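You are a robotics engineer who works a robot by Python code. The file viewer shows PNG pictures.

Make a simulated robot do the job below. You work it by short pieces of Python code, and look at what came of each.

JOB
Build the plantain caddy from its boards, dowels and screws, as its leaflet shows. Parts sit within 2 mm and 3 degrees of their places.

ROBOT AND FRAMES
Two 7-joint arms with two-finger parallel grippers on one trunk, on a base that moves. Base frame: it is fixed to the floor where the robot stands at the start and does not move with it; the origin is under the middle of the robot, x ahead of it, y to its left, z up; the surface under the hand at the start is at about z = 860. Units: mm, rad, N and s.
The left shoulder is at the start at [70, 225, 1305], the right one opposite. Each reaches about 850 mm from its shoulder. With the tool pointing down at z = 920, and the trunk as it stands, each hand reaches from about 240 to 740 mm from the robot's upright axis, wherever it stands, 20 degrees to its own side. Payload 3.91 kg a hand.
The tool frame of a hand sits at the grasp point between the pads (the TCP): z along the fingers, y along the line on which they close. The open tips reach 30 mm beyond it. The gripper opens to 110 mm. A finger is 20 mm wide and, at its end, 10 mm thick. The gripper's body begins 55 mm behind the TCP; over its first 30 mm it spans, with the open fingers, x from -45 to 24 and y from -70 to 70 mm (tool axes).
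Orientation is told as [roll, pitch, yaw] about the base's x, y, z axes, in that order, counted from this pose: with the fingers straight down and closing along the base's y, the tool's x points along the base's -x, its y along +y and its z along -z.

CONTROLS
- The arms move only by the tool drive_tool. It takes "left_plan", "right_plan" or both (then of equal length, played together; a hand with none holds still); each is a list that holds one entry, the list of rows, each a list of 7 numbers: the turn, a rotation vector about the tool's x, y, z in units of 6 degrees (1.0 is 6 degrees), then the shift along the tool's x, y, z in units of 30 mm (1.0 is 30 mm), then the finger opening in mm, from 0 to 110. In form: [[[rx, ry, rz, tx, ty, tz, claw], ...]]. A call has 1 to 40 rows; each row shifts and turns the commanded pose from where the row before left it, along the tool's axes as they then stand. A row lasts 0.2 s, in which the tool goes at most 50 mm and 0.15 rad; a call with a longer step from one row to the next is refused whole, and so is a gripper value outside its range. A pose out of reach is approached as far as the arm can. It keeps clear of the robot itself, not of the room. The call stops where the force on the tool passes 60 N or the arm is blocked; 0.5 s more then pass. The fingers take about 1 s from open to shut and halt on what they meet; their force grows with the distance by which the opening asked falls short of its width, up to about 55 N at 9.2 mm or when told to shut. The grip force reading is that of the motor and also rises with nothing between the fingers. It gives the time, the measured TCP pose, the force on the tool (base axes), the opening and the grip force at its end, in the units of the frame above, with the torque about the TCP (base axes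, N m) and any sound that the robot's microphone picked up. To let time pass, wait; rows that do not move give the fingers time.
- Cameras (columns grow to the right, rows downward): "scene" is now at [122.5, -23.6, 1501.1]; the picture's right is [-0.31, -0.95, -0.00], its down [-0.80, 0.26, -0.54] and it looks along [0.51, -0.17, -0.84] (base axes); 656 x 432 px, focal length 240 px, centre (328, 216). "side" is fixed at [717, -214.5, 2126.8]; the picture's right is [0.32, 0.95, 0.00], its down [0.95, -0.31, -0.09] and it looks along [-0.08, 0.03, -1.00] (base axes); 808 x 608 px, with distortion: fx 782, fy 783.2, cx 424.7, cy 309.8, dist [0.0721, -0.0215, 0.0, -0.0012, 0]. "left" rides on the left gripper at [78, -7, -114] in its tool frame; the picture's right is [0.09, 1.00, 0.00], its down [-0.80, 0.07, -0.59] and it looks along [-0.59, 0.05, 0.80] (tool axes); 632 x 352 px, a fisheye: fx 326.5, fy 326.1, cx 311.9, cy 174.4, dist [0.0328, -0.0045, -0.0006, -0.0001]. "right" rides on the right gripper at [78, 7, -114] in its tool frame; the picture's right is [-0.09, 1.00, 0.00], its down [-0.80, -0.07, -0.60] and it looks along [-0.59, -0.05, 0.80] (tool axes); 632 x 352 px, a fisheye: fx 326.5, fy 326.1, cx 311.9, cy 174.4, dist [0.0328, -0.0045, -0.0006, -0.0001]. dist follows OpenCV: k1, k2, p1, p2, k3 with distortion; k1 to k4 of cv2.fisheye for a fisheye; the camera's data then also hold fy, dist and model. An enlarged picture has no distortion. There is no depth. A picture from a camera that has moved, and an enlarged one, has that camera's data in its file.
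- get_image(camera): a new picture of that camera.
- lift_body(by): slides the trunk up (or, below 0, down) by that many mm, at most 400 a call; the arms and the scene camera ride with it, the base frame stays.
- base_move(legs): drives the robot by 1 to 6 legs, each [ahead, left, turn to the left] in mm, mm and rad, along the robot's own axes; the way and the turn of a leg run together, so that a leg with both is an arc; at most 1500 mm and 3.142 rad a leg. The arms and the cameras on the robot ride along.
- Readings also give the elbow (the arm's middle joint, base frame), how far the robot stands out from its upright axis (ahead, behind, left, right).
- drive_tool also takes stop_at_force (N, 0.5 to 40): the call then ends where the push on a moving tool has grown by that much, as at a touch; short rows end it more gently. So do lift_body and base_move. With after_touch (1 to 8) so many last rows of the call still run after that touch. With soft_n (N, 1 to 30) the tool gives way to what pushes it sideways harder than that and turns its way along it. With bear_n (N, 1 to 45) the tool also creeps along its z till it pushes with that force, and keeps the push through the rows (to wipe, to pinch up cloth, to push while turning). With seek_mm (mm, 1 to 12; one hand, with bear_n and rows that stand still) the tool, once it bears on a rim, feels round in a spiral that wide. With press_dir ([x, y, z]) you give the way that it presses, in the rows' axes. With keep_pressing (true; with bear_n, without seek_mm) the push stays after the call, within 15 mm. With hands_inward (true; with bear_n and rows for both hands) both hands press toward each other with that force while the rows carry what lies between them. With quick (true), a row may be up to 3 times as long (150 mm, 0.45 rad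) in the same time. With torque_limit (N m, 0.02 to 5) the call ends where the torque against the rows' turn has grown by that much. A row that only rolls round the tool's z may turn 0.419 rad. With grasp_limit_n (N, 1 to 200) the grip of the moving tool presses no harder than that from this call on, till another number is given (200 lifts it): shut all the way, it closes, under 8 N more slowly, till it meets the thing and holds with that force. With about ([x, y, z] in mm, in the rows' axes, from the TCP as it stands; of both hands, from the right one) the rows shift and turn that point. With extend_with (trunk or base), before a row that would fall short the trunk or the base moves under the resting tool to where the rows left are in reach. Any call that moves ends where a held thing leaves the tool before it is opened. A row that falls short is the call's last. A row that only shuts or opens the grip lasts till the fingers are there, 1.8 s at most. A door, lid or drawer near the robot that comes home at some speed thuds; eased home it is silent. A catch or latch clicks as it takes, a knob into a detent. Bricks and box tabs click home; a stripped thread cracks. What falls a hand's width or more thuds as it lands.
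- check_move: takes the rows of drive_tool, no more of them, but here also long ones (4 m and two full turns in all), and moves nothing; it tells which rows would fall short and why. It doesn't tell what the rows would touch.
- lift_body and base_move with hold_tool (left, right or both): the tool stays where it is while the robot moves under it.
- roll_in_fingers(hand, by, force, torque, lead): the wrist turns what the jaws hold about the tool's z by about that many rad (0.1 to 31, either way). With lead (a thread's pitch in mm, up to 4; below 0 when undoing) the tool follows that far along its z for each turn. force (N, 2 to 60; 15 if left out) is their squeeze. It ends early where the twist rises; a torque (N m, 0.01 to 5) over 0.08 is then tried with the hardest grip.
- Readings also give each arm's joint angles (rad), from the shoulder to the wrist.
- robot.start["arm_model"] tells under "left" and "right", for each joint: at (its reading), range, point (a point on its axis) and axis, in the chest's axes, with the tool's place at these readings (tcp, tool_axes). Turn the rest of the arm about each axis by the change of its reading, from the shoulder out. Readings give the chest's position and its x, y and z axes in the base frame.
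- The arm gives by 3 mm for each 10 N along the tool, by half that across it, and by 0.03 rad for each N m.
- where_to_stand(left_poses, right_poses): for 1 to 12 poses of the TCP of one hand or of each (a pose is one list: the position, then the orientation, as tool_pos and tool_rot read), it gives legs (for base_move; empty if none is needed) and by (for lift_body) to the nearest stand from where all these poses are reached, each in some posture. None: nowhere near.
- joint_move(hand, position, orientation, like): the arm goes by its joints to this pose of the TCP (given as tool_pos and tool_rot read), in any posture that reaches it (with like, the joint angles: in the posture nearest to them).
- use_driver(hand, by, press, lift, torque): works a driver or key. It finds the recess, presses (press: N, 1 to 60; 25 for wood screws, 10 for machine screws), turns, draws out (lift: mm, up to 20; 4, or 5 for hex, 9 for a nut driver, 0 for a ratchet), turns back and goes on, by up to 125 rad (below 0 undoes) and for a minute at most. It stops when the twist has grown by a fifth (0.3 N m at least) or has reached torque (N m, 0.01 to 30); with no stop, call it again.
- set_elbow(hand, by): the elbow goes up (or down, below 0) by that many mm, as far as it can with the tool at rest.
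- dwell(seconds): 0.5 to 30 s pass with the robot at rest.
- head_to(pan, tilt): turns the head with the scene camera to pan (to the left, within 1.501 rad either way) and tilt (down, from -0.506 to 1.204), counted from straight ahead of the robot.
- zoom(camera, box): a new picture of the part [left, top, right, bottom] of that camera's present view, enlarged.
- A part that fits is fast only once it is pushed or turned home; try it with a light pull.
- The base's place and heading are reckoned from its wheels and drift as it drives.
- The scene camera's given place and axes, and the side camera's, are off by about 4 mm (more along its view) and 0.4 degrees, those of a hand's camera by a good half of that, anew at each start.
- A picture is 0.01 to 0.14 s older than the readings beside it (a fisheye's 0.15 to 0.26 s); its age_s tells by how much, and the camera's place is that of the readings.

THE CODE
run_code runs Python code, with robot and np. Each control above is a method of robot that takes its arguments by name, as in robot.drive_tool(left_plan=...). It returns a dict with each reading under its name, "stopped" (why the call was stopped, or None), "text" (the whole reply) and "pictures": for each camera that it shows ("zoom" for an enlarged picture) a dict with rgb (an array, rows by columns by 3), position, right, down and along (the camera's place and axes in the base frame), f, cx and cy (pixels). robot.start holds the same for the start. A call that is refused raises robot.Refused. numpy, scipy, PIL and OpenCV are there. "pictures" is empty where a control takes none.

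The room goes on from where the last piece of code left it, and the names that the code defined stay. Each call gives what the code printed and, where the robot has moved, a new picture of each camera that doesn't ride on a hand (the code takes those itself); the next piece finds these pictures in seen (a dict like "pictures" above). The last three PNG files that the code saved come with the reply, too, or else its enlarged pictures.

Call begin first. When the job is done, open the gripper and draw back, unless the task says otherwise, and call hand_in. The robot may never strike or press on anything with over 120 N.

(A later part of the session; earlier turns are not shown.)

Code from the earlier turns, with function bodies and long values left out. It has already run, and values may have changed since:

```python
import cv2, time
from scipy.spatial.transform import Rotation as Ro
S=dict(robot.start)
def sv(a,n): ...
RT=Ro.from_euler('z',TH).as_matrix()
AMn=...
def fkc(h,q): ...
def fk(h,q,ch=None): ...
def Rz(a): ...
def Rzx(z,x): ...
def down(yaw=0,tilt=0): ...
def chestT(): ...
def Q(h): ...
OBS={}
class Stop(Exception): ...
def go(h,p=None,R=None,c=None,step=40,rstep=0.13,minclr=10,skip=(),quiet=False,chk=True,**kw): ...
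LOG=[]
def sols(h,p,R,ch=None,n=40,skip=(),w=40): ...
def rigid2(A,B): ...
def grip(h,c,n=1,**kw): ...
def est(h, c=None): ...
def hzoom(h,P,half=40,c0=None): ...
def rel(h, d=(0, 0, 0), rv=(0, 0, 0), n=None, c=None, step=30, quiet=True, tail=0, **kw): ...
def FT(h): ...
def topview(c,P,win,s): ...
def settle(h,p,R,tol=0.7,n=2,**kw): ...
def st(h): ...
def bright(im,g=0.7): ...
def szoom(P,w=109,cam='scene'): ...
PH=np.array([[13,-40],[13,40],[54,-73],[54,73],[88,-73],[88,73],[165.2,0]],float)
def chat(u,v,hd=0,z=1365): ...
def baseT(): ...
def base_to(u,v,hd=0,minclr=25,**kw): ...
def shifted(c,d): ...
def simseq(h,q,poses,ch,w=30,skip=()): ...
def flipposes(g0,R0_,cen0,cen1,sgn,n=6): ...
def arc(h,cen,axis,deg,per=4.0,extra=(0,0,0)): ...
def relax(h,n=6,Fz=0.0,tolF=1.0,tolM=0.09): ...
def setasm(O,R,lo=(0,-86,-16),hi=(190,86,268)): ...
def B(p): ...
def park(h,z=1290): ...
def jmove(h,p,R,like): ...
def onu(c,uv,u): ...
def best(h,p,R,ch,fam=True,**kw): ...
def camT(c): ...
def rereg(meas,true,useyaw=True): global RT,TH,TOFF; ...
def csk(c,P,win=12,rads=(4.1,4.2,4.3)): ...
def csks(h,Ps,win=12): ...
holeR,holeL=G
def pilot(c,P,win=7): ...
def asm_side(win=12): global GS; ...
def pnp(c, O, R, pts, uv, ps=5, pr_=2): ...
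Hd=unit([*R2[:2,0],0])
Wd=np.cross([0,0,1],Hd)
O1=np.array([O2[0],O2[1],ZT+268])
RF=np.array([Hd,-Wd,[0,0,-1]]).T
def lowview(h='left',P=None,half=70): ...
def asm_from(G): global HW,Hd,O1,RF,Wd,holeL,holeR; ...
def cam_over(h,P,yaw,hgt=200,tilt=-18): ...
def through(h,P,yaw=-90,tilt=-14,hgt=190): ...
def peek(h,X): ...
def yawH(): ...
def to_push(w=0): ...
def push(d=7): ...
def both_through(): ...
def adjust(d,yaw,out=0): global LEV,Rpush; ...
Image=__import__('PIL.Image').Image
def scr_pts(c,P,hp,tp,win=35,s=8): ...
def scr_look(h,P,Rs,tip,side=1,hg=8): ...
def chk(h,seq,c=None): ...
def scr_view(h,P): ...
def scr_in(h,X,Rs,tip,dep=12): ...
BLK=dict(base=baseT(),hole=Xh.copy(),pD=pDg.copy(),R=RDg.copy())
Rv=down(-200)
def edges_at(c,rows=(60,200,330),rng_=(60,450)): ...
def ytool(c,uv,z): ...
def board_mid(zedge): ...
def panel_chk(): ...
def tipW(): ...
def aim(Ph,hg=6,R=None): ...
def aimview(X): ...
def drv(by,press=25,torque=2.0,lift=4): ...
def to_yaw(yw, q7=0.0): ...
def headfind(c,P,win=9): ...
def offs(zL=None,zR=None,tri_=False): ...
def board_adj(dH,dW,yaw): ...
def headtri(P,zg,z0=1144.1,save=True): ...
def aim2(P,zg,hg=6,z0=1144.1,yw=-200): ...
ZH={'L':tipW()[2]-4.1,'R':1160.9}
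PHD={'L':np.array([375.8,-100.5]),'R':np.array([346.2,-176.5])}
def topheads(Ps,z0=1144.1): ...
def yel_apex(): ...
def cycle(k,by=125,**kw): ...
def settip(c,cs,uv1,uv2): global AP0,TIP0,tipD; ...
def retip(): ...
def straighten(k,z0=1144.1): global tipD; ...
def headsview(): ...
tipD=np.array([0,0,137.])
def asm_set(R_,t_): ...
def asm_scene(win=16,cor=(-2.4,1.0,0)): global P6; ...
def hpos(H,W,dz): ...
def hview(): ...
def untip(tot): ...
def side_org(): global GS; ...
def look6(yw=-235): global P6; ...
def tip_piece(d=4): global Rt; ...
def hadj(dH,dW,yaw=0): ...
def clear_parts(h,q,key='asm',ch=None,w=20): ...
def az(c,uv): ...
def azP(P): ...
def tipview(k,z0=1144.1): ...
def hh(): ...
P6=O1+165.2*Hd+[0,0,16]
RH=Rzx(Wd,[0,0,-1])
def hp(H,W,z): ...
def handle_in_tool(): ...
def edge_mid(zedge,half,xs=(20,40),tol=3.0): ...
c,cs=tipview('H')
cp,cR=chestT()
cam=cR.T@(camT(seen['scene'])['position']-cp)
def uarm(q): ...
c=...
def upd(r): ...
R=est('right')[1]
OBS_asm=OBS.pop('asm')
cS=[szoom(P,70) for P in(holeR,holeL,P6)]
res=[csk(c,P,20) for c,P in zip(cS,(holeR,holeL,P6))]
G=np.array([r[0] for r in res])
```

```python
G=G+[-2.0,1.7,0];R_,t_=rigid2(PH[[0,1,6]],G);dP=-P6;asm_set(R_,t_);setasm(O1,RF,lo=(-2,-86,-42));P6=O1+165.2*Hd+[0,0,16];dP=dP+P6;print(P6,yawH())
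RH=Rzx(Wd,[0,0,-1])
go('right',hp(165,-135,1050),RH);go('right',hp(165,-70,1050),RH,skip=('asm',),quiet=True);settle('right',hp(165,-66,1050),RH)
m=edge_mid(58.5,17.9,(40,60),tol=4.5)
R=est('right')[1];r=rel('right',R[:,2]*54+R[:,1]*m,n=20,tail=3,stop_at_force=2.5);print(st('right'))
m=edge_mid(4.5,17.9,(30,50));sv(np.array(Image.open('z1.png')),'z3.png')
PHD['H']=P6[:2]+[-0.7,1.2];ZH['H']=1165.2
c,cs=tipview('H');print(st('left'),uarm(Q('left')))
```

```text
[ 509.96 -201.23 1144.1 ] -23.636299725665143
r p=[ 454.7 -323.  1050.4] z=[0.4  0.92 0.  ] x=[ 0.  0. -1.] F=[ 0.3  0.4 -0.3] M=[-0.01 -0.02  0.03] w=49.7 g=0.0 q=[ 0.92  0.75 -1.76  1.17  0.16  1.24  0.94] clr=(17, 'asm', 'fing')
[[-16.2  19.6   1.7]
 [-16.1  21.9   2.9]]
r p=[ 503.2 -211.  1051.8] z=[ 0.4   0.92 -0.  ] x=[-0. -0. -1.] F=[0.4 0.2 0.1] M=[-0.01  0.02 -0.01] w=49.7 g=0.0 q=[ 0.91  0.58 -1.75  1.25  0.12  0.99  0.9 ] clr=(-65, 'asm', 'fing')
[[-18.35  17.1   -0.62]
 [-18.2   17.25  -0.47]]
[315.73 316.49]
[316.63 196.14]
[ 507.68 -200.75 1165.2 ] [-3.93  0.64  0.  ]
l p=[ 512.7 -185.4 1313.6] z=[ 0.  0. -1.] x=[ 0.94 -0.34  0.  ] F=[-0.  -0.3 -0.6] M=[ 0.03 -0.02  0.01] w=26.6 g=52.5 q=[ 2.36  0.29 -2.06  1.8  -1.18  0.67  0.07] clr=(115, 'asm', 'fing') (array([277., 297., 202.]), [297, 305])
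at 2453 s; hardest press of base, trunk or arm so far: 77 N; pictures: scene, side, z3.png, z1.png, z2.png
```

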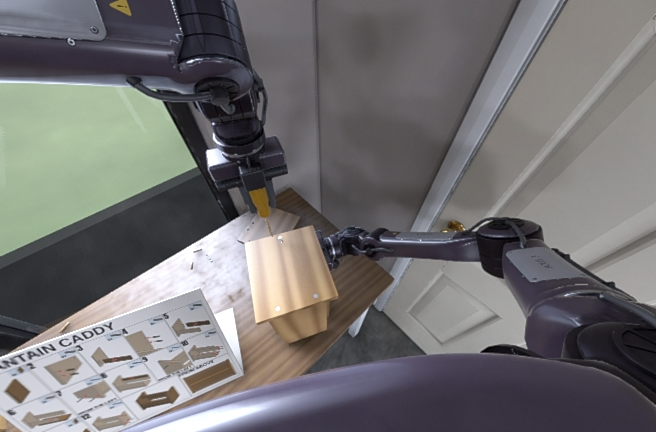

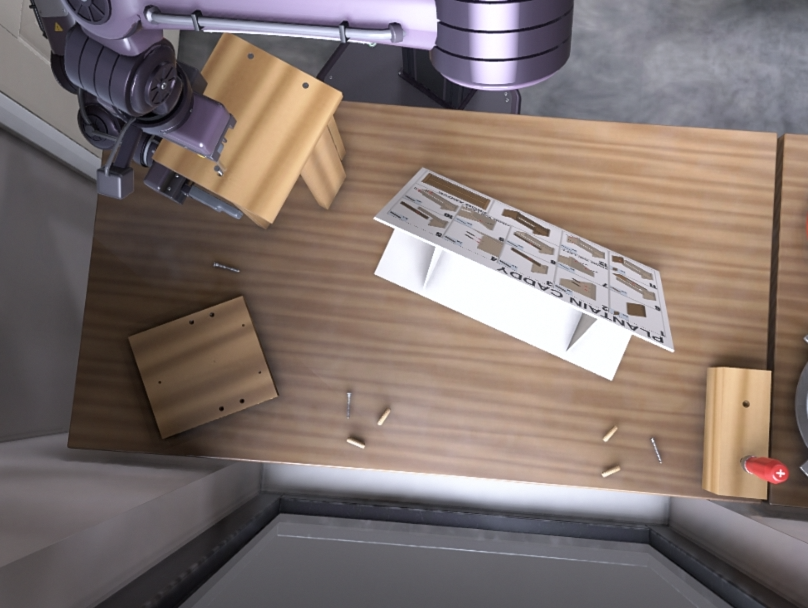

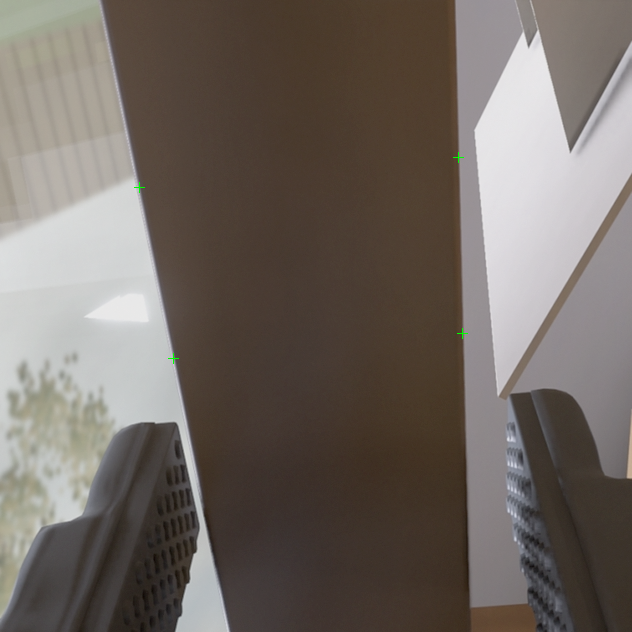

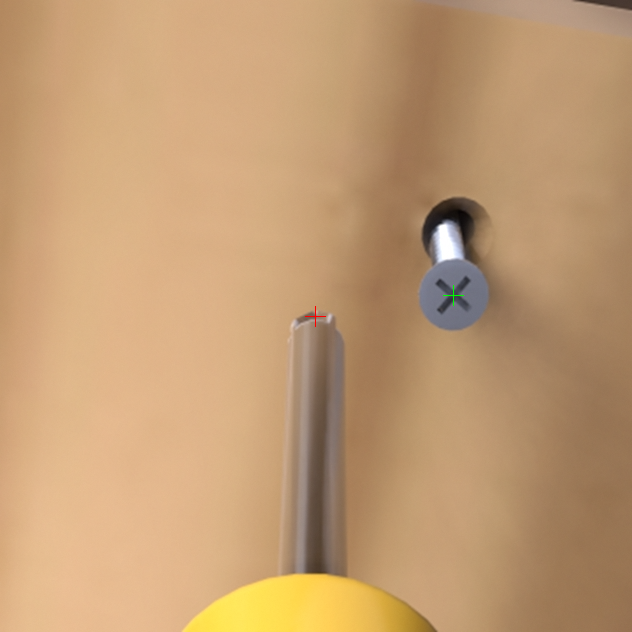

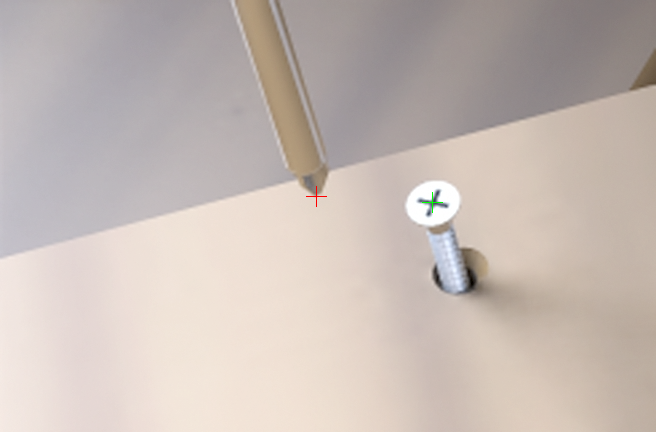

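```python
grip('right',38,2);grip('right',0,2);print(st('right'))
def drv(by,press=25,torque=2.0,lift=4):
    u,v,hd=baseT();ry=(Rz(-hd)@(tipW()-[u,v,0]))[1]
    if ry<-12 or uarm(Q('left'))[1][0]<262: raise Stop(f'too far across {ry} {uarm(Q("left"))}')
    r=robot.use_driver(hand='left',by=by,press=press,lift=lift,torque=torque);upd(r);print(st('left'),uarm(Q('left'))[1]);print('R',FT('right'),np.array(S['right_moment'])@RT);print('tip',tipW())
    if 'leant' in r['text'] or 'blocked' in r['text']: raise Stop('contact')
    return r
r=cycle('H')
c,cs=tipview('H')
```

```text
r p=[ 502.6 -211.2 1052.4] z=[ 0.4   0.92 -0.  ] x=[-0.01 -0.   -1.  ] F=[ 0.9 -0.1  0.1] M=[ 0.01  0.   -0.04] w=35.3 g=55.5 q=[ 0.91  0.58 -1.75  1.26  0.12  0.98  0.9 ] clr=(-65, 'asm', 'fing')
head [ 509.04 -200.46 1165.2 ] 1.41 rel hole [-1.17  1.07 21.1 ]
   err [ 0.85 -0.7  -5.79] 0.82
   err [ 1.13  0.2  -5.12] 0.85
   err [-0.26  0.19 -5.67] 0.75
  >> turned: 17.052
l p=[ 508.7 -199.  1300.2] z=[ 0.01  0.01 -1.  ] x=[-1.   -0.09 -0.01] F=[ 0.4 -0.1 -0.8] M=[0.01 0.03 0.01] w=26.6 g=52.6 q=[ 2.7  -0.02 -2.52  1.87 -0.38  0.85 -2.23] clr=(101, 'asm', 'fing') [233, 250]
R [0.61 0.36 2.1 ] [-0.    0.03 -0.01]
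tip [ 509.77 -198.93 1162.11]
H head now 1160.3 stopped None
[315.77 316.35]
[321.53 202.91]
[ 509.18 -200.46 1160.31] [-2.57  0.5   0.  ]
at 2522 s; hardest press of base, trunk or arm so far: 77 N; pictures: scene, side, z1.png, z2.png
```

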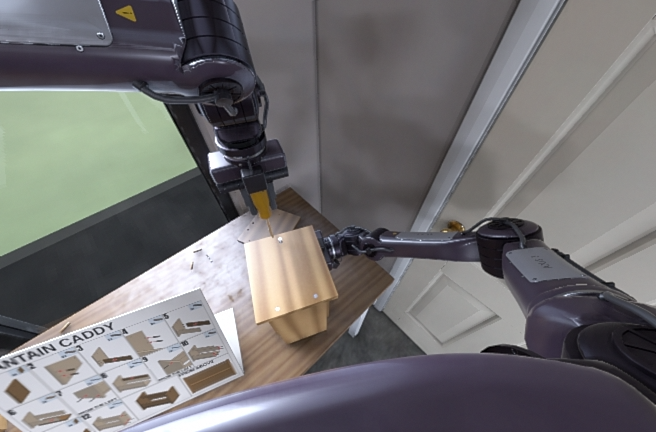

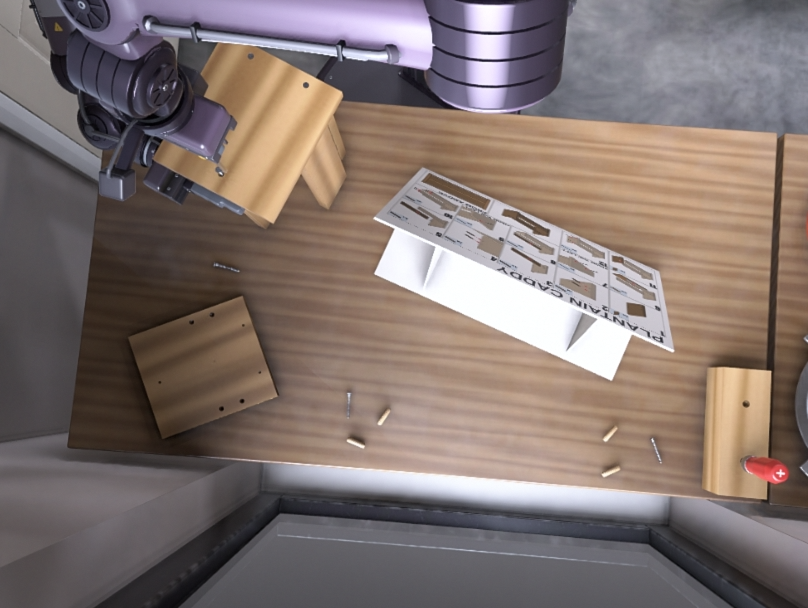

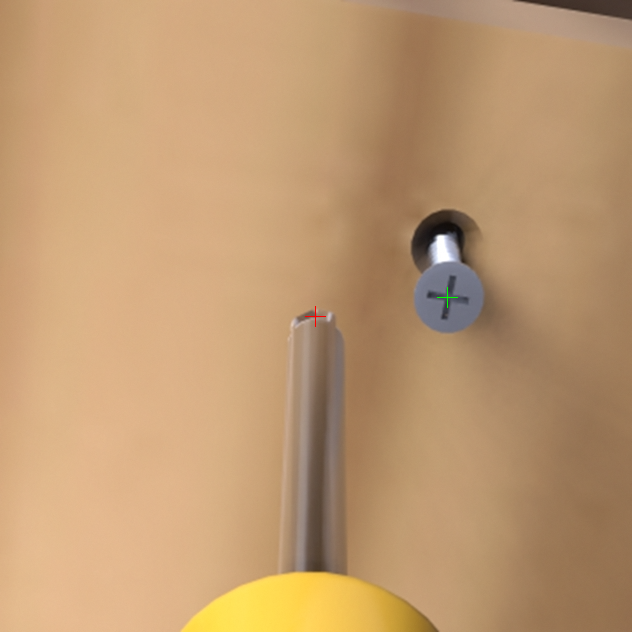

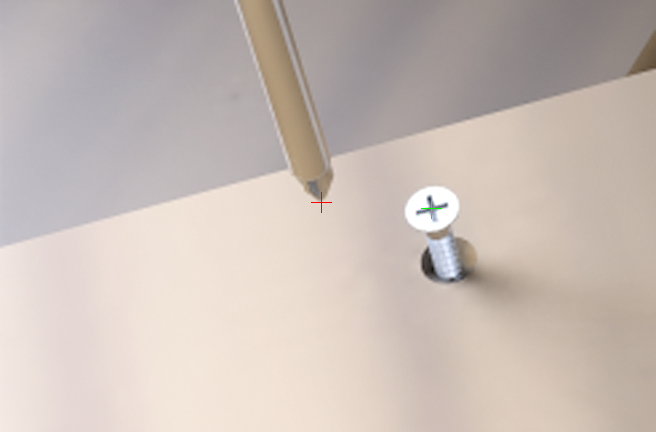

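```python
print(Q('left'),uarm(Q('left')))
r=cycle('H');r=cycle('H')
c,cs=tipview('H');print(Q('left'),uarm(Q('left')))
```

```text
[ 2.3   0.31 -2.01  1.79 -1.23  0.63  0.06] (array([287., 301., 190.]), [301, 308])
head [ 507.83 -200.6  1160.31] 1.35 rel hole [-1.11 -0.01 16.21]
   err [ 0.91 -0.2  -6.28] 0.96
  >> turned: 16.162
l p=[ 505.6 -197.3 1295. ] z=[ 0.01  0.   -1.  ] x=[-1.   -0.09 -0.01] F=[-0.3  0.4 -1. ] M=[-0.01 -0.02 -0.02] w=26.6 g=51.8 q=[ 2.67  0.   -2.5   1.88 -0.43  0.82 -2.25] clr=(97, 'asm', 'fing') [238, 255]
R [-0.48  0.89  2.3 ] [-0.19 -0.08 -0.03]
tip [ 507.36 -197.48 1157.21]
H head now 1155.7 stopped None
head [ 507.76 -200.17 1155.68] 1.42 rel hole [ 3.52  0.1  11.58]
   err [ 0.27 -0.19 -5.79] 0.91
  >> turned: 16.162
l p=[ 507.1 -198.3 1292.5] z=[ 0.01  0.   -1.  ] x=[-1.   -0.08 -0.01] F=[ 0.3  0.9 -0.6] M=[-0.04 -0.03  0.  ] w=26.6 g=52.2 q=[ 2.66  0.01 -2.5   1.88 -0.44  0.81 -2.27] clr=(93, 'asm', 'fing') [240, 257]
R [-0.19 -0.84  2.8 ] [-0.33 -0.01  0.  ]
tip [ 508.08 -197.38 1154.11]
H head now 1151.1 stopped None
[315.56 316.48]
[319.54 202.39]
[ 507.9  -200.32 1151.05] [-2.86  0.36  0.  ]
[ 2.3   0.31 -2.03  1.81 -1.2   0.61  0.07] (array([288., 302., 187.]), [301, 308])
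at 2653 s; hardest press of base, trunk or arm so far: 77 N; pictures: scene, side, z1.png, z2.png
```

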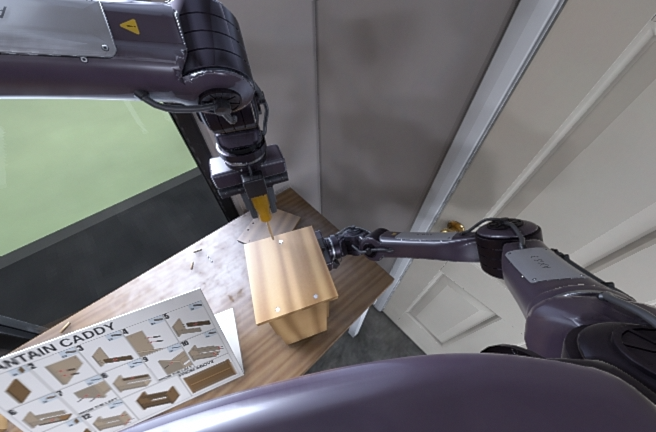

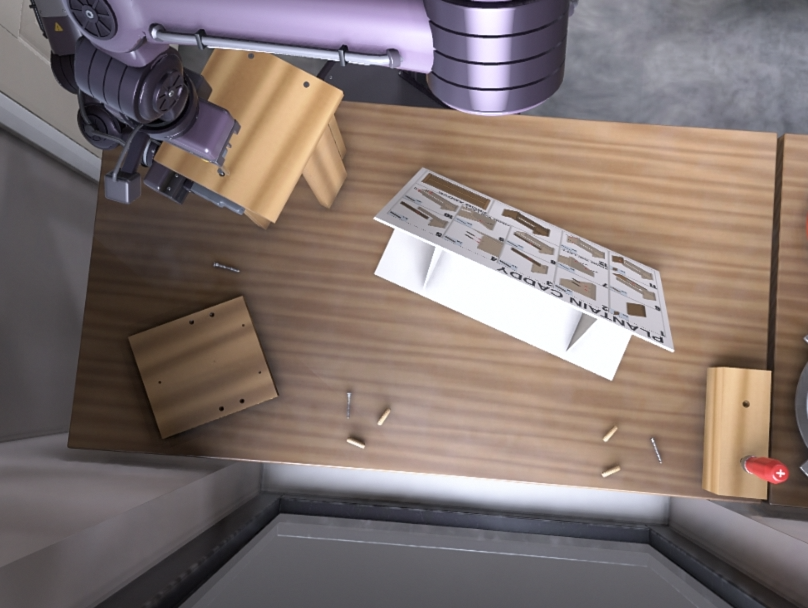

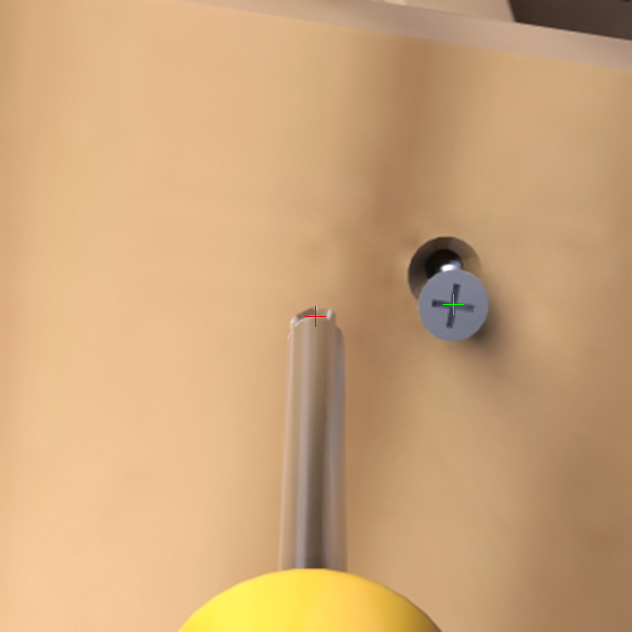

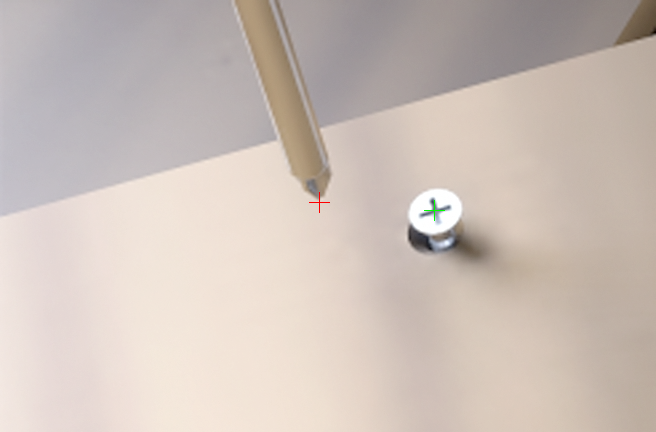

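```python
settip(c,cs,(316,314),(319,199))
r=cycle('H')
c,cs=tipview('H')
def piece_yaw():
    G=np.array([csk(szoom(P,60),P,12)[0] for P in(holeR,holeL)]);w=G[1]-G[0];return np.rad2deg(np.arctan2(-w[0],w[1])),G
yp,G=piece_yaw();Rr=est('right')[1];print('piece yaw',yp,'hand yaw',np.rad2deg(np.arctan2(-Rr[0,2],Rr[1,2])))
c3=szoom(O1+165*Hd+[0,0,-100],150,'side');sv(bright(c3['rgb']),'z3.png')
```

```text
tip [  0.53   0.06 137.34] [0.03 0.03]
head [ 507.68 -199.32 1151.05] 1.66 rel hole [ 1.97 -0.05  6.95]
   err [ 0.86 -0.3  -5.92] 1.4
  >> turned: 16.179
l p=[ 507.3 -198.8 1286.7] z=[ 0.01  0.   -1.  ] x=[-0.99 -0.1  -0.01] F=[-0.6  0.2 -0.3] M=[ 0.04 -0.01 -0.02] w=26.6 g=52.1 q=[ 2.65  0.01 -2.49  1.88 -0.45  0.8  -2.26] clr=(89, 'asm', 'fing') [240, 257]
R [1.19 0.27 1.6 ] [ 0.08 -0.04 -0.01]
tip [ 507.75 -198.57 1149.07]
H head now 1146.4 stopped None
[315.45 316.76]
[317.47 203.38]
[ 508.54 -200.6  1146.42] [-2.86  0.    0.  ]
piece yaw -23.26784586590676 hand yaw -23.638058968905767
at 2719 s; hardest press of base, trunk or arm so far: 77 N; pictures: scene, side, z1.png, z2.png, z3.png
```

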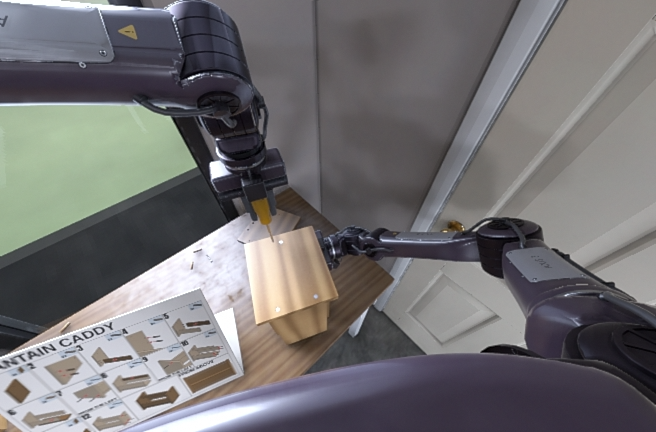

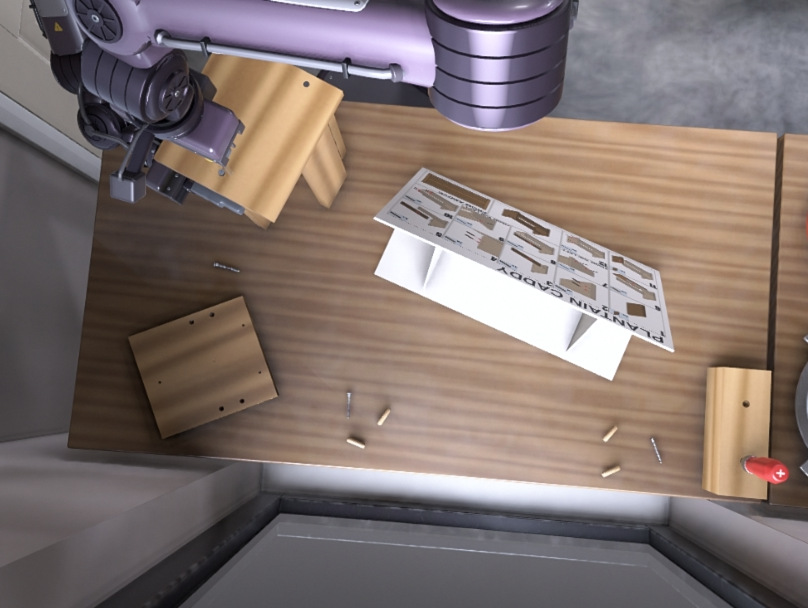

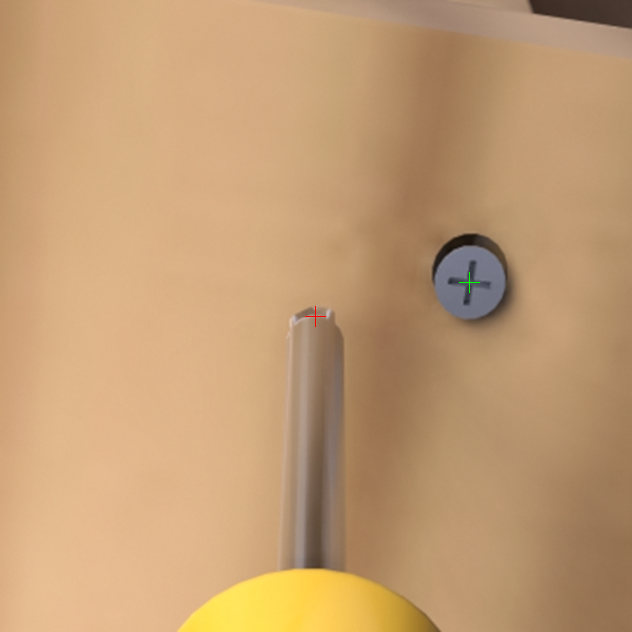

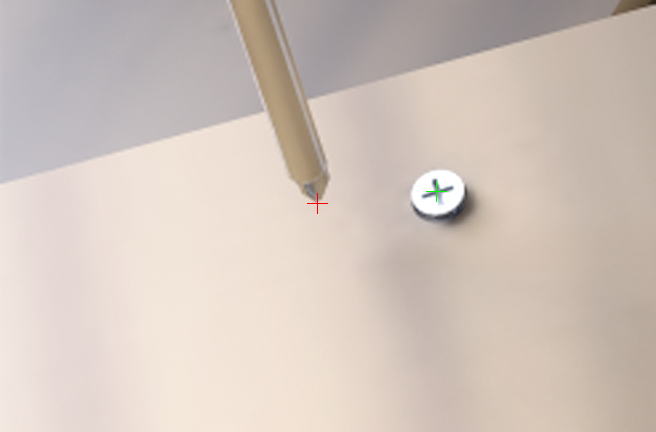

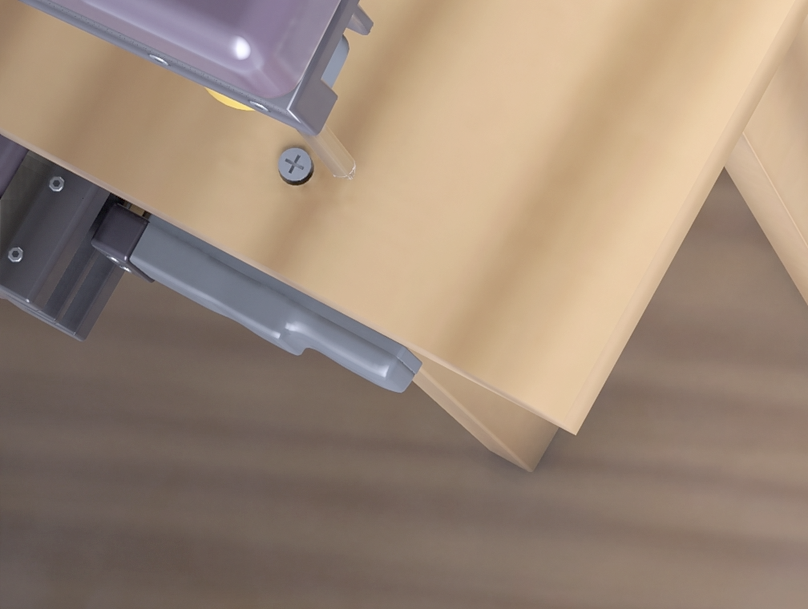

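```python
rel('right',[0,0,0],[0,0,1.0],n=2,tail=3);print(st('right'))
r=cycle('H',by=11)
def headview(k,z0=1144.1):
    rel('left',[0,0,20],n=2);to_yaw(-200)
    P=np.r_[PHD[k],z0];go('left',P+[0,0,30]-Rv@tipD-35*Rv[:,0]-14*Rv[:,1],Rv,quiet=True)
    c=hzoom('left',P,10);im=topview(c,P,9,22)[0];cs=bright(szoom(P,30)['rgb'])[117:315,229:427].repeat(2,0).repeat(2,1);sv(np.hstack([im,cs]),'z1.png')
headview('H')
yp,G=piece_yaw();Rr=est('right')[1];print('piece yaw',yp,'hand yaw',np.rad2deg(np.arctan2(-Rr[0,2],Rr[1,2])))
```

```text
r p=[ 503.  -211.2 1052.3] z=[ 0.39  0.92 -0.  ] x=[-0. -0. -1.] F=[ 1.1 -0.4  3.2] M=[-0.06  0.07 -0.06] w=35.3 g=54.9 q=[ 0.92  0.57 -1.76  1.24  0.11  1.    0.9 ] clr=(-65, 'asm', 'fing')
head [ 507.61 -200.32 1146.42] 1.9 rel hole [0.5  0.08 2.32]
   err [ 0.26 -0.09 -4.92] 1.47
  >> turned: 10.472 | stopped: the bit climbs out: the screw is home, or wants a harder push
l p=[ 507.  -200.3 1280.4] z=[ 0.01  0.01 -1.  ] x=[-0.59 -0.81 -0.01] F=[-0.4  0.2  1.4] M=[ 0.07  0.14 -0.02] w=26.8 g=52.9 q=[ 2.55  0.08 -2.39  1.85 -0.65  0.76 -1.51] clr=(82, 'asm', 'fing') STOP the bit climbs out: the screw is home, o [258, 275]
R [-0.1  0.5  1.6] [ 0.09 -0.16 -0.24]
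tip [ 507.16 -199.72 1141.83]
H head now 1143.8 stopped the bit climbs out: the screw is home, or wants a harder push
piece yaw -23.134862039160797 hand yaw -22.72536616788881
at 2770 s; hardest press of base, trunk or arm so far: 77 N; pictures: scene, side, z2.png, z1.png
```

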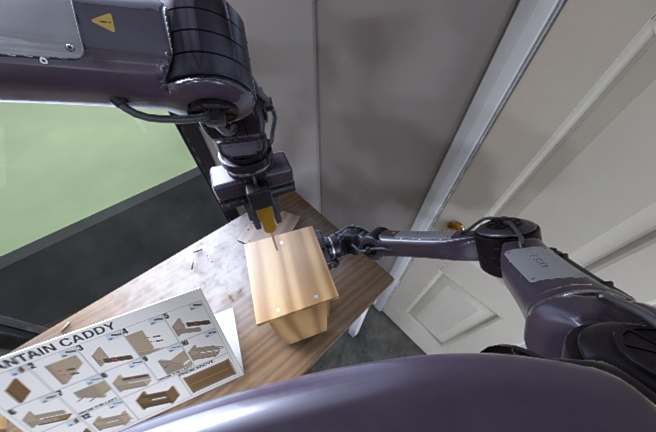

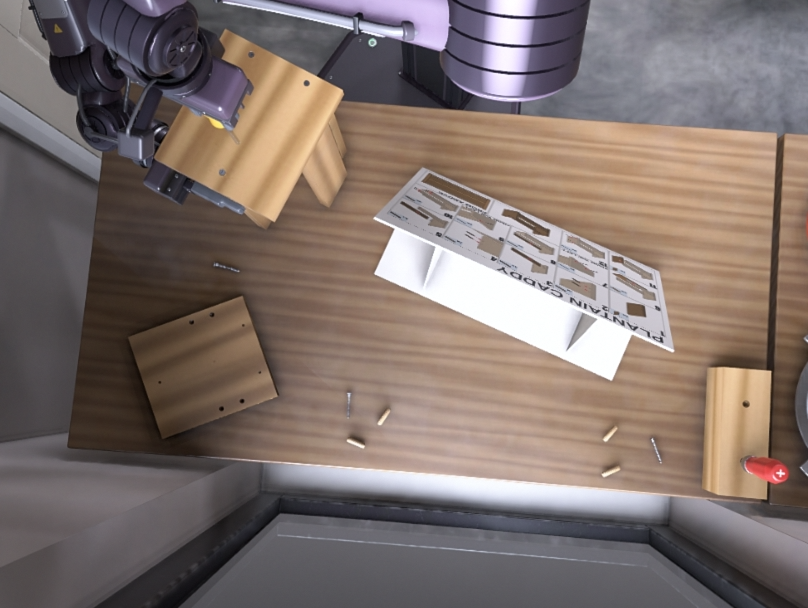

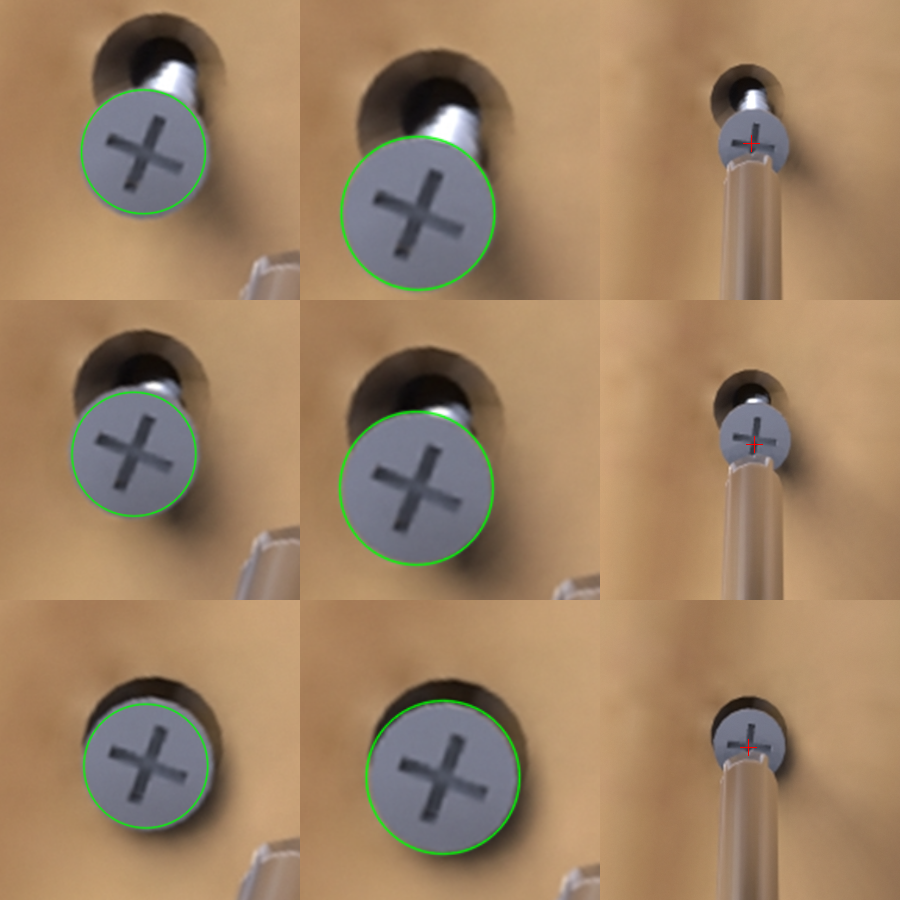

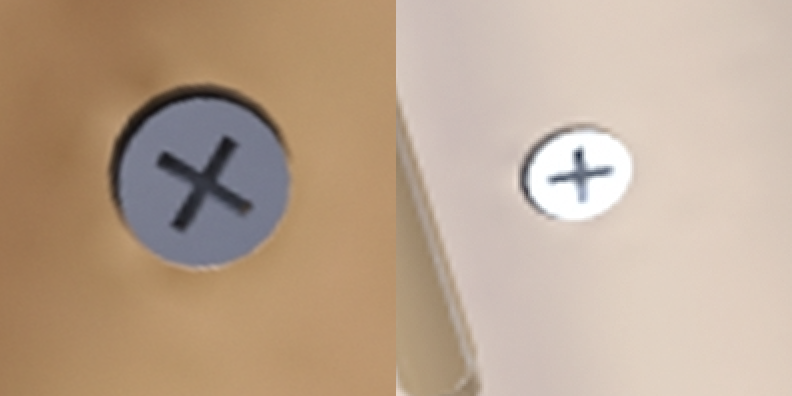

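```python
import inspect
st('left'); st('right')
print(OBS.keys())
print(BLK)
from PIL import Image
Image.fromarray(robot.get_image(camera='scene')['pictures']['scene']['rgb']).save('a.png')
```

```text
dict_keys(['table', 'wall', 'back', 'leaf', 'leafrib', 'knob', 'block', 'red', 'asm'])
{'base': (np.float64(100.30416546485772), np.float64(318.17354696322747), np.float64(0.09735021038481084)), 'hole': array([750.8 , 553.99, 929.71]), 'pD': array([ 748.62,  553.76, 1022.79]), 'R': array([[-0.01,  1.  ,  0.  ],
       [ 1.  ,  0.01,  0.  ],
       [ 0.  ,  0.  , -1.  ]])}
at 2770 s; hardest press of base, trunk or arm so far: 77 N; pictures: a.png
```

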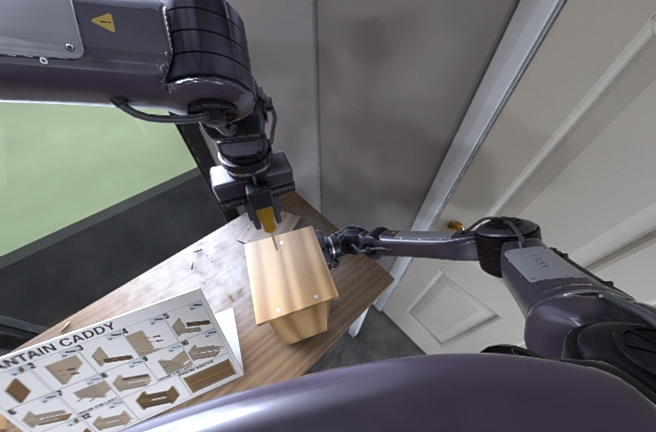

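```python
print(st('left')); print(st('right'))
print(OBS)
Image.fromarray(robot.get_image(camera='side')['pictures']['side']['rgb']).save('a.png')
```

```text
l p=[ 478.5 -173.3 1310.5] z=[ 0.01 -0.   -1.  ] x=[ 0.94 -0.34  0.01] F=[ 1.   0.1 -1.8] M=[-0.02 -0.01  0.  ] w=26.8 g=51.8 q=[ 2.34  0.33 -1.97  1.93 -1.2   0.63  0.18] clr=(113, 'asm', 'fing')
r p=[ 502.4 -210.9 1052.2] z=[ 0.39  0.92 -0.  ] x=[ 0. -0. -1.] F=[-0.7  0.1  3.7] M=[-0.18 -0.06  0.01] w=35.3 g=55.2 q=[ 0.92  0.57 -1.76  1.24  0.11  1.    0.89] clr=(-65, 'asm', 'fing')
{'table': (array([600., 600., 840.]), array([ 300., 1080.,   20.]), array([[1., 0., 0.],
       [0., 1., 0.],
       [0., 0., 1.]])), 'wall': (array([ 300., -750., 1000.]), array([1500.,  100., 1500.]), array([[1., 0., 0.],
       [0., 1., 0.],
       [0., 0., 1.]])), 'back': (array([1025.,    0., 1000.]), array([ 100., 2000., 1500.]), array([[1., 0., 0.],
       [0., 1., 0.],
       [0., 0., 1.]])), 'leaf': (array([545.12, 217.58, 994.39]), array([209.5 , 153.56,   3.  ]), array([[-0.34, -0.47,  0.81],
       [-0.94,  0.16, -0.3 ],
       [ 0.01, -0.87, -0.5 ]])), 'leafrib': (array([596.92, 199.65, 940.  ]), array([160.,  60.,  80.]), array([[-0.34,  0.94,  0.  ],
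       [-0.94, -0.34,  0.  ],
       [ 0.  ,  0.  ,  1.  ]])), 'knob': (array([ 264., -635., 1020.]), array([35., 50., 35.]), array([[1., 0., 0.],
       [0., 1., 0.],
       [0., 0., 1.]])), 'block': (array([800., 554., 895.]), array([100.,  40.,  35.]), array([[1., 0., 0.],
       [0., 1., 0.],
       [0., 0., 1.]])), 'red': (array([849., 554., 993.]), array([16., 16., 65.]), array([[1., 0., 0.],
       [0., 1., 0.],
       [0., 0., 1.]])), 'asm': (array([ 444.73, -172.69, 1015.1 ]), array([ 96.,  86., 155.]), array([[ 0.92, -0.4 ,  0.  ],
       [-0.4 , -0.92,  0.  ],
       [ 0.  , -0.  , -1.  ]]))}
at 2770 s; hardest press of base, trunk or arm so far: 77 N; pictures: a.png
```

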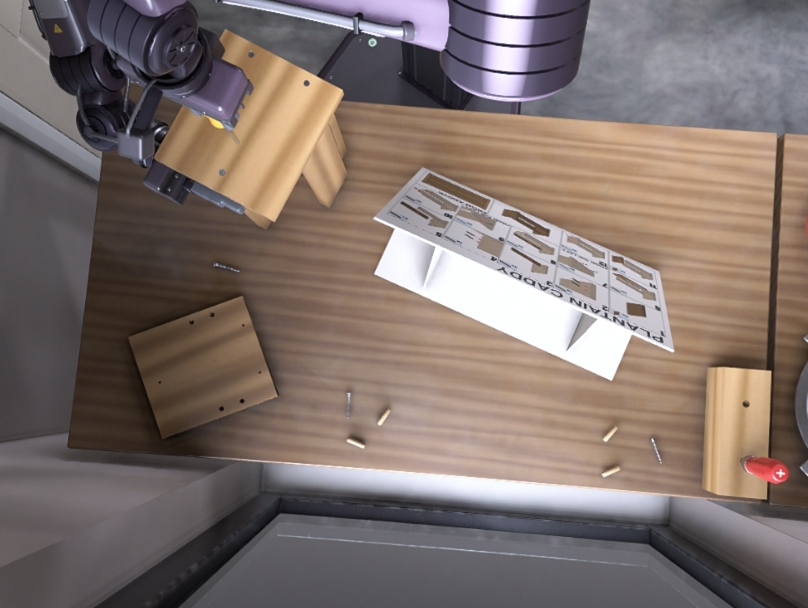

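```python
print(AMn['left']['rg'],AMn['right']['rg'])
pts=fk('right',Q('right'),chestT())[2];print(np.round(pts))
print(O1,Hd,Wd,baseT(),chestT())
print(S['text'][:1500])
Image.fromarray(robot.get_image(camera='right')['pictures']['right']['rgb']).save('a.png')
```

```text
[[-1.15  2.97]
 [-0.4   2.57]
 [-2.57  2.57]
 [ 0.03  2.51]
 [-1.47  1.47]
 [-2.01  2.01]
 [-3.    3.  ]] [[-1.15  2.97]
 [-0.4   2.57]
 [-2.57  2.57]
 [ 0.03  2.51]
 [-1.47  1.47]
 [-2.01  2.01]
 [-3.    3.  ]]
[[  85. -166. 1438.]
 [  50. -226. 1438.]
 [  76. -299. 1392.]
 [ 153. -457. 1275.]
 [ 367. -401. 1094.]
 [ 428. -384. 1055.]
 [ 449. -333. 1054.]]
[ 358.61 -135.   1128.1 ] [ 0.92 -0.4   0.  ] [0.4  0.92 0.  ] (np.float64(101.54404330258853), np.float64(6.3087321749164875), np.float64(-30.842370726679647)) (array([ 107.59,   -0.71, 1437.3 ]), array([[ 0.86,  0.51,  0.  ],
       [-0.51,  0.86, -0.  ],
       [-0.  ,  0.  ,  1.  ]]))
clock: 2770.3
left_tool_pos: [366.5, -333.5, 1310.5]
left_tool_rot: [0.001, 0.006, 2.403]
left_force: [1.0, -0.3, -1.8]
left_moment: [-0.02, 0.0, 0.0]
left_gripper_width: 26.8
left_grasp_force: 51.8
left_joint angles: [2.344, 0.333, -1.967, 1.927, -1.201, 0.63, 0.185]
left_elbow: [502.5, -70.6, 1635.1]
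right_tool_pos: [374.2, -377.4, 1052.2]
right_tool_rot: [-0.435, -1.57, 1.217]
right_force: [-0.6, 0.4, 3.7]
right_moment: [-0.19, 0.01, 0.01]
right_gripper_width: 35.3
right_grasp_force: 55.2
right_joint angles: [0.918, 0.572, -1.758, 1.241, 0.11, 1.005, 0.894]
right_elbow: [-45.2, -469.7, 1273.5]
left joints allow a turn about the tool's z of: [3.491, -2.793]
trunk travel left (down, up): [-932.0, 8.0]
robot x, y, heading: [87.0, -23.3, -0.931]
stands out: [536.0, 265.0, 373.0, 445.0]
chest position: [89.9, -32.1, 1437.3]
chest axes: [[0.5989, -0.8008, -0.0036], [0.8008, 0.5989, 0.0005], [0.0018, -0.0032, 1.0]]
head pan, tilt: [-0.199, 0.902]
hardest press of base, trunk or arm so far: 77 N
stops so far: 1
at 2770 s; hardest press of base, trunk or arm so far: 77 N; pictures: a.png
```

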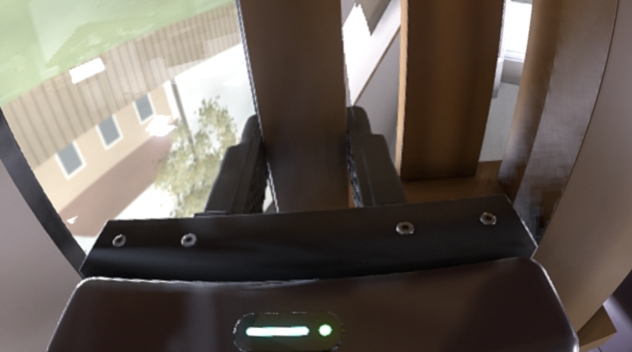

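```python
def flipposes(h,C,psi,sg,zs=(1037,1110,967),dW=73,back=48):
    W=Rz(psi)@[0,1,0];s=1 if h=='left' else -1
    R=Rzx(-s*W,[0,0,-1]);P=lambda z,b=0:np.r_[C[:2],z]+s*(dW+b)*W
    seq=[(P(zs[0],back),R),(P(zs[0]),R),(P(zs[1]),R)]
    for a in(60,120,180): seq.append((P(zs[1]),Ro.from_rotvec(W*np.deg2rad(sg*a)).as_matrix()@R))
    seq+=[(P(zs[2]),seq[-1][1]),(P(zs[2],back),seq[-1][1])];return seq
import time;t0=time.time()
for psi,C,b,cz in[(10,(440,-180),(20,-200,5),1365),(10,(440,-180),(20,-200,5),1280),(15,(440,-180),(0,-200,5),1320),(0,(430,-210),(0,-200,0),1320)]:
    ch=chat(*b,cz)
    for h in('left','right'):
        for sg in(1,-1):
            seq=flipposes(h,np.array(C),psi,sg)
            ss=[o for o in sols(h,*seq[0],ch,n=8,skip=('asm',),w=80)][:2]
            for m,q,c in ss:
                r=simseq(h,q,seq[1:],ch,70,('asm',));print(psi,C,b,cz,h,sg,round(m,2),q,'->',r[1:],r[0])
    print(time.time()-t0)
Image.fromarray(robot.get_image(camera='left')['pictures']['left']['rgb']).save('a.png')
```

```text
10 (440, -180) (20, -200, 5) 1365 left 1 0.84 [ 0.26  0.97 -0.8   1.68 -0.56  0.85  0.47] -> (np.float64(0.279), (-26, 'leaf', 'body'), np.float64(0.02)) [ 0.15  0.5  -0.29  1.23 -1.38  0.59  2.95]
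10 (440, -180) (20, -200, 5) 1365 left -1 0.81 [ 0.48  1.06 -1.16  1.7  -0.22  0.89  0.66] -> (np.float64(0.0), (-26, 'leaf', 'body'), np.float64(0.6)) [ 0.71  0.94 -1.65  1.46  0.21  0.98 -2.32]
10 (440, -180) (20, -200, 5) 1365 left -1 0.71 [ 0.17  0.88 -0.62  1.65 -0.76  0.81  0.36] -> (np.float64(0.0), (-26, 'leaf', 'body'), np.float64(0.47)) [ 0.57  0.94 -1.41  1.47 -0.06  0.99 -2.49]
10 (440, -180) (20, -200, 5) 1365 right 1 0.81 [ 0.98  1.02 -1.76  1.5   0.09  1.17  0.91] -> (np.float64(0.216), (-82, 'wall', 'upper'), np.float64(0.02)) [ 0.63  0.64 -0.99  0.91 -1.39  1.06  2.82]
10 (440, -180) (20, -200, 5) 1365 right 1 0.57 [ 0.57  0.92 -0.99  1.4  -0.9   1.08  0.24] -> (np.float64(0.216), (-60, 'wall', 'upper'), np.float64(0.02)) [ 0.63  0.64 -0.99  0.91 -1.39  1.06  2.82]
10 (440, -180) (20, -200, 5) 1365 right -1 0.87 [ 0.69  0.99 -1.23  1.46 -0.58  1.14  0.46] -> (np.float64(0.0), (-82, 'wall', 'upper'), np.float64(0.69)) [ 0.85  0.87 -1.75  1.25  0.15  1.25 -2.28]
10 (440, -180) (20, -200, 5) 1365 right -1 0.84 [ 0.88  1.03 -1.58  1.5  -0.13  1.17  0.76] -> (np.float64(0.0), (-82, 'wall', 'upper'), np.float64(0.74)) [ 0.87  0.86 -1.81  1.24  0.29  1.25 -2.18]
2.889373779296875
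10 (440, -180) (20, -200, 5) 1280 left 1 0.58 [ 1.02  1.25 -1.71  1.93  0.14  0.82  1.  ] -> (np.float64(0.461), (-26, 'leaf', 'body'), np.float64(0.02)) [ 0.12  0.5  -0.17  1.37 -1.45  0.59  2.98]
10 (440, -180) (20, -200, 5) 1280 left 1 0.58 [ 0.58  1.23 -1.16  1.93 -0.13  0.82  0.87] -> (np.float64(0.461), (-26, 'leaf', 'body'), np.float64(0.02)) [ 0.12  0.5  -0.17  1.37 -1.45  0.59  2.98]
10 (440, -180) (20, -200, 5) 1280 left -1 0.58 [ 1.1   1.24 -1.8   1.93  0.19  0.81  1.03] -> (np.float64(0.0), (-26, 'leaf', 'body'), np.float64(0.43)) [ 0.91  1.12 -1.74  1.75  0.21  0.87 -2.21]
10 (440, -180) (20, -200, 5) 1280 left -1 0.55 [ 0.04  0.85 -0.27  1.87 -0.92  0.68  0.5 ] -> (np.float64(0.0), (-26, 'leaf', 'body'), np.float64(0.44)) [ 0.4   1.07 -1.03  1.74 -0.31  0.87 -2.5 ]
10 (440, -180) (20, -200, 5) 1280 right 1 0.81 [ 0.7   1.14 -1.12  1.7  -0.48  1.08  0.71] -> (np.float64(0.365), (-94, 'wall', 'upper'), np.float64(0.02)) [ 0.51  0.73 -0.68  1.19 -1.45  0.93  2.98]
10 (440, -180) (20, -200, 5) 1280 right 1 0.51 [ 0.45  0.99 -0.67  1.64 -0.96  0.99  0.43] -> (np.float64(0.365), (-67, 'wall', 'upper'), np.float64(0.02)) [ 0.51  0.73 -0.68  1.19 -1.45  0.93  2.98]
10 (440, -180) (20, -200, 5) 1280 right -1 0.8 [ 0.88  1.17 -1.38  1.72 -0.25  1.1   0.84] -> (np.float64(0.0), (-99, 'wall', 'upper'), np.float64(0.6)) [ 1.    1.06 -1.74  1.54  0.07  1.15 -2.23]
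10 (440, -180) (20, -200, 5) 1280 right -1 0.74 [ 1.19  1.17 -1.83  1.72  0.11  1.1   1.05] -> (np.float64(0.0), (-99, 'wall', 'upper'), np.float64(0.6)) [ 1.04  1.05 -1.82  1.54  0.16  1.15 -2.17]
5.970235586166382
15 (440, -180) (0, -200, 5) 1320 left 1 0.69 [ 0.07  0.93 -0.49  1.83 -0.63  0.7   0.54] -> (np.float64(0.37), (-19, 'leaf', 'body'), np.float64(0.02)) [ 0.05  0.38 -0.03  1.35 -1.45  0.43  2.98]
15 (440, -180) (0, -200, 5) 1320 left 1 0.66 [ 1.    1.17 -1.81  1.85  0.3   0.75  1.  ] -> (np.float64(0.37), (-19, 'leaf', 'body'), np.float64(0.02)) [ 0.05  0.38 -0.03  1.35 -1.45  0.43  2.98]
15 (440, -180) (0, -200, 5) 1320 left -1 0.68 [ 0.09  0.96 -0.54  1.83 -0.57  0.71  0.56] -> (np.float64(0.0), (-11, 'leaf', 'body'), np.float64(0.5)) [ 0.48  1.03 -1.24  1.65 -0.07  0.85 -2.44]
15 (440, -180) (0, -200, 5) 1320 left -1 0.66 [ 0.5   1.16 -1.17  1.86 -0.06  0.77  0.82] -> (np.float64(0.0), (-11, 'leaf', 'body'), np.float64(0.49)) [ 0.7   1.04 -1.57  1.65  0.2   0.84 -2.28]
15 (440, -180) (0, -200, 5) 1320 right 1 0.66 [ 0.87  0.92 -1.25  1.37 -0.81  1.21  0.39] -> (np.float64(0.225), (-59, 'wall', 'upper'), np.float64(0.02)) [ 0.87  0.63 -1.26  0.87 -1.41  1.24  2.85]
15 (440, -180) (0, -200, 5) 1320 right 1 0.54 [ 1.24  0.95 -2.03  1.42  0.47  1.24  1.28] -> (np.float64(0.225), (-73, 'wall', 'upper'), np.float64(0.02)) [ 0.87  0.63 -1.26  0.87 -1.41  1.24  2.85]
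15 (440, -180) (0, -200, 5) 1320 right -1 0.75 [ 1.03  0.99 -1.58  1.44 -0.27  1.25  0.77] -> (np.float64(0.0), (-73, 'wall', 'upper'), np.float64(0.68)) [ 1.01  0.84 -1.85  1.22  0.26  1.33 -2.1 ]
15 (440, -180) (0, -200, 5) 1320 right -1 0.5 [ 1.25  0.93 -2.07  1.42  0.55  1.24  1.34] -> (np.float64(0.0), (-67, 'wall', 'upper'), np.float64(0.5)) [ 1.02  0.83 -1.88  1.21  0.36  1.32 -2.02]
8.566230535507202
0 (430, -210) (0, -200, 0) 1320 left 1 0.81 [ 0.75  1.1  -1.34  1.71 -0.18  0.97  0.8 ] -> (np.float64(0.349), (-43, 'leafrib', 'wrist'), np.float64(0.02)) [ 0.31  0.56 -0.4   1.19 -1.45  0.68  2.98]
0 (430, -210) (0, -200, 0) 1320 left 1 0.77 [ 1.06  1.1  -1.79  1.71  0.18  0.97  1.01] -> (np.float64(0.349), (-43, 'leafrib', 'wrist'), np.float64(0.02)) [ 0.31  0.56 -0.4   1.19 -1.45  0.68  2.98]
0 (430, -210) (0, -200, 0) 1320 left -1 0.83 [ 0.49  1.03 -0.95  1.69 -0.53  0.93  0.61] -> (np.float64(0.0), (-28, 'leaf', 'wrist'), np.float64(0.61)) [ 0.79  0.98 -1.57  1.5  -0.    1.04 -2.35]
0 (430, -210) (0, -200, 0) 1320 left -1 0.46 [ 0.28  0.84 -0.52  1.62 -1.01  0.81  0.34] -> (np.float64(0.0), (-28, 'leaf', 'wrist'), np.float64(0.49)) [ 0.68  0.97 -1.37  1.5  -0.22  1.04 -2.49]
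0 (430, -210) (0, -200, 0) 1320 right 1 0.85 [ 0.49  1.07 -0.95  1.66 -0.53  0.99  0.6 ] -> (np.float64(0.335), (-100, 'wall', 'upper'), np.float64(0.02)) [ 0.33  0.63 -0.44  1.19 -1.45  0.74  2.98]
0 (430, -210) (0, -200, 0) 1320 right 1 0.75 [ 1.07  1.14 -1.81  1.69  0.2   1.03  1.02] -> (np.float64(0.335), (-113, 'wall', 'upper'), np.float64(0.02)) [ 0.33  0.63 -0.44  1.19 -1.45  0.74  2.98]
0 (430, -210) (0, -200, 0) 1320 right -1 0.82 [ 0.9   1.15 -1.56  1.69 -0.    1.03  0.9 ] -> (np.float64(0.0), (-113, 'wall', 'upper'), np.float64(0.62)) [ 0.9   1.   -1.76  1.48  0.23  1.09 -2.2 ]
11.035271406173706
at 2770 s; hardest press of base, trunk or arm so far: 77 N; pictures: a.png
```

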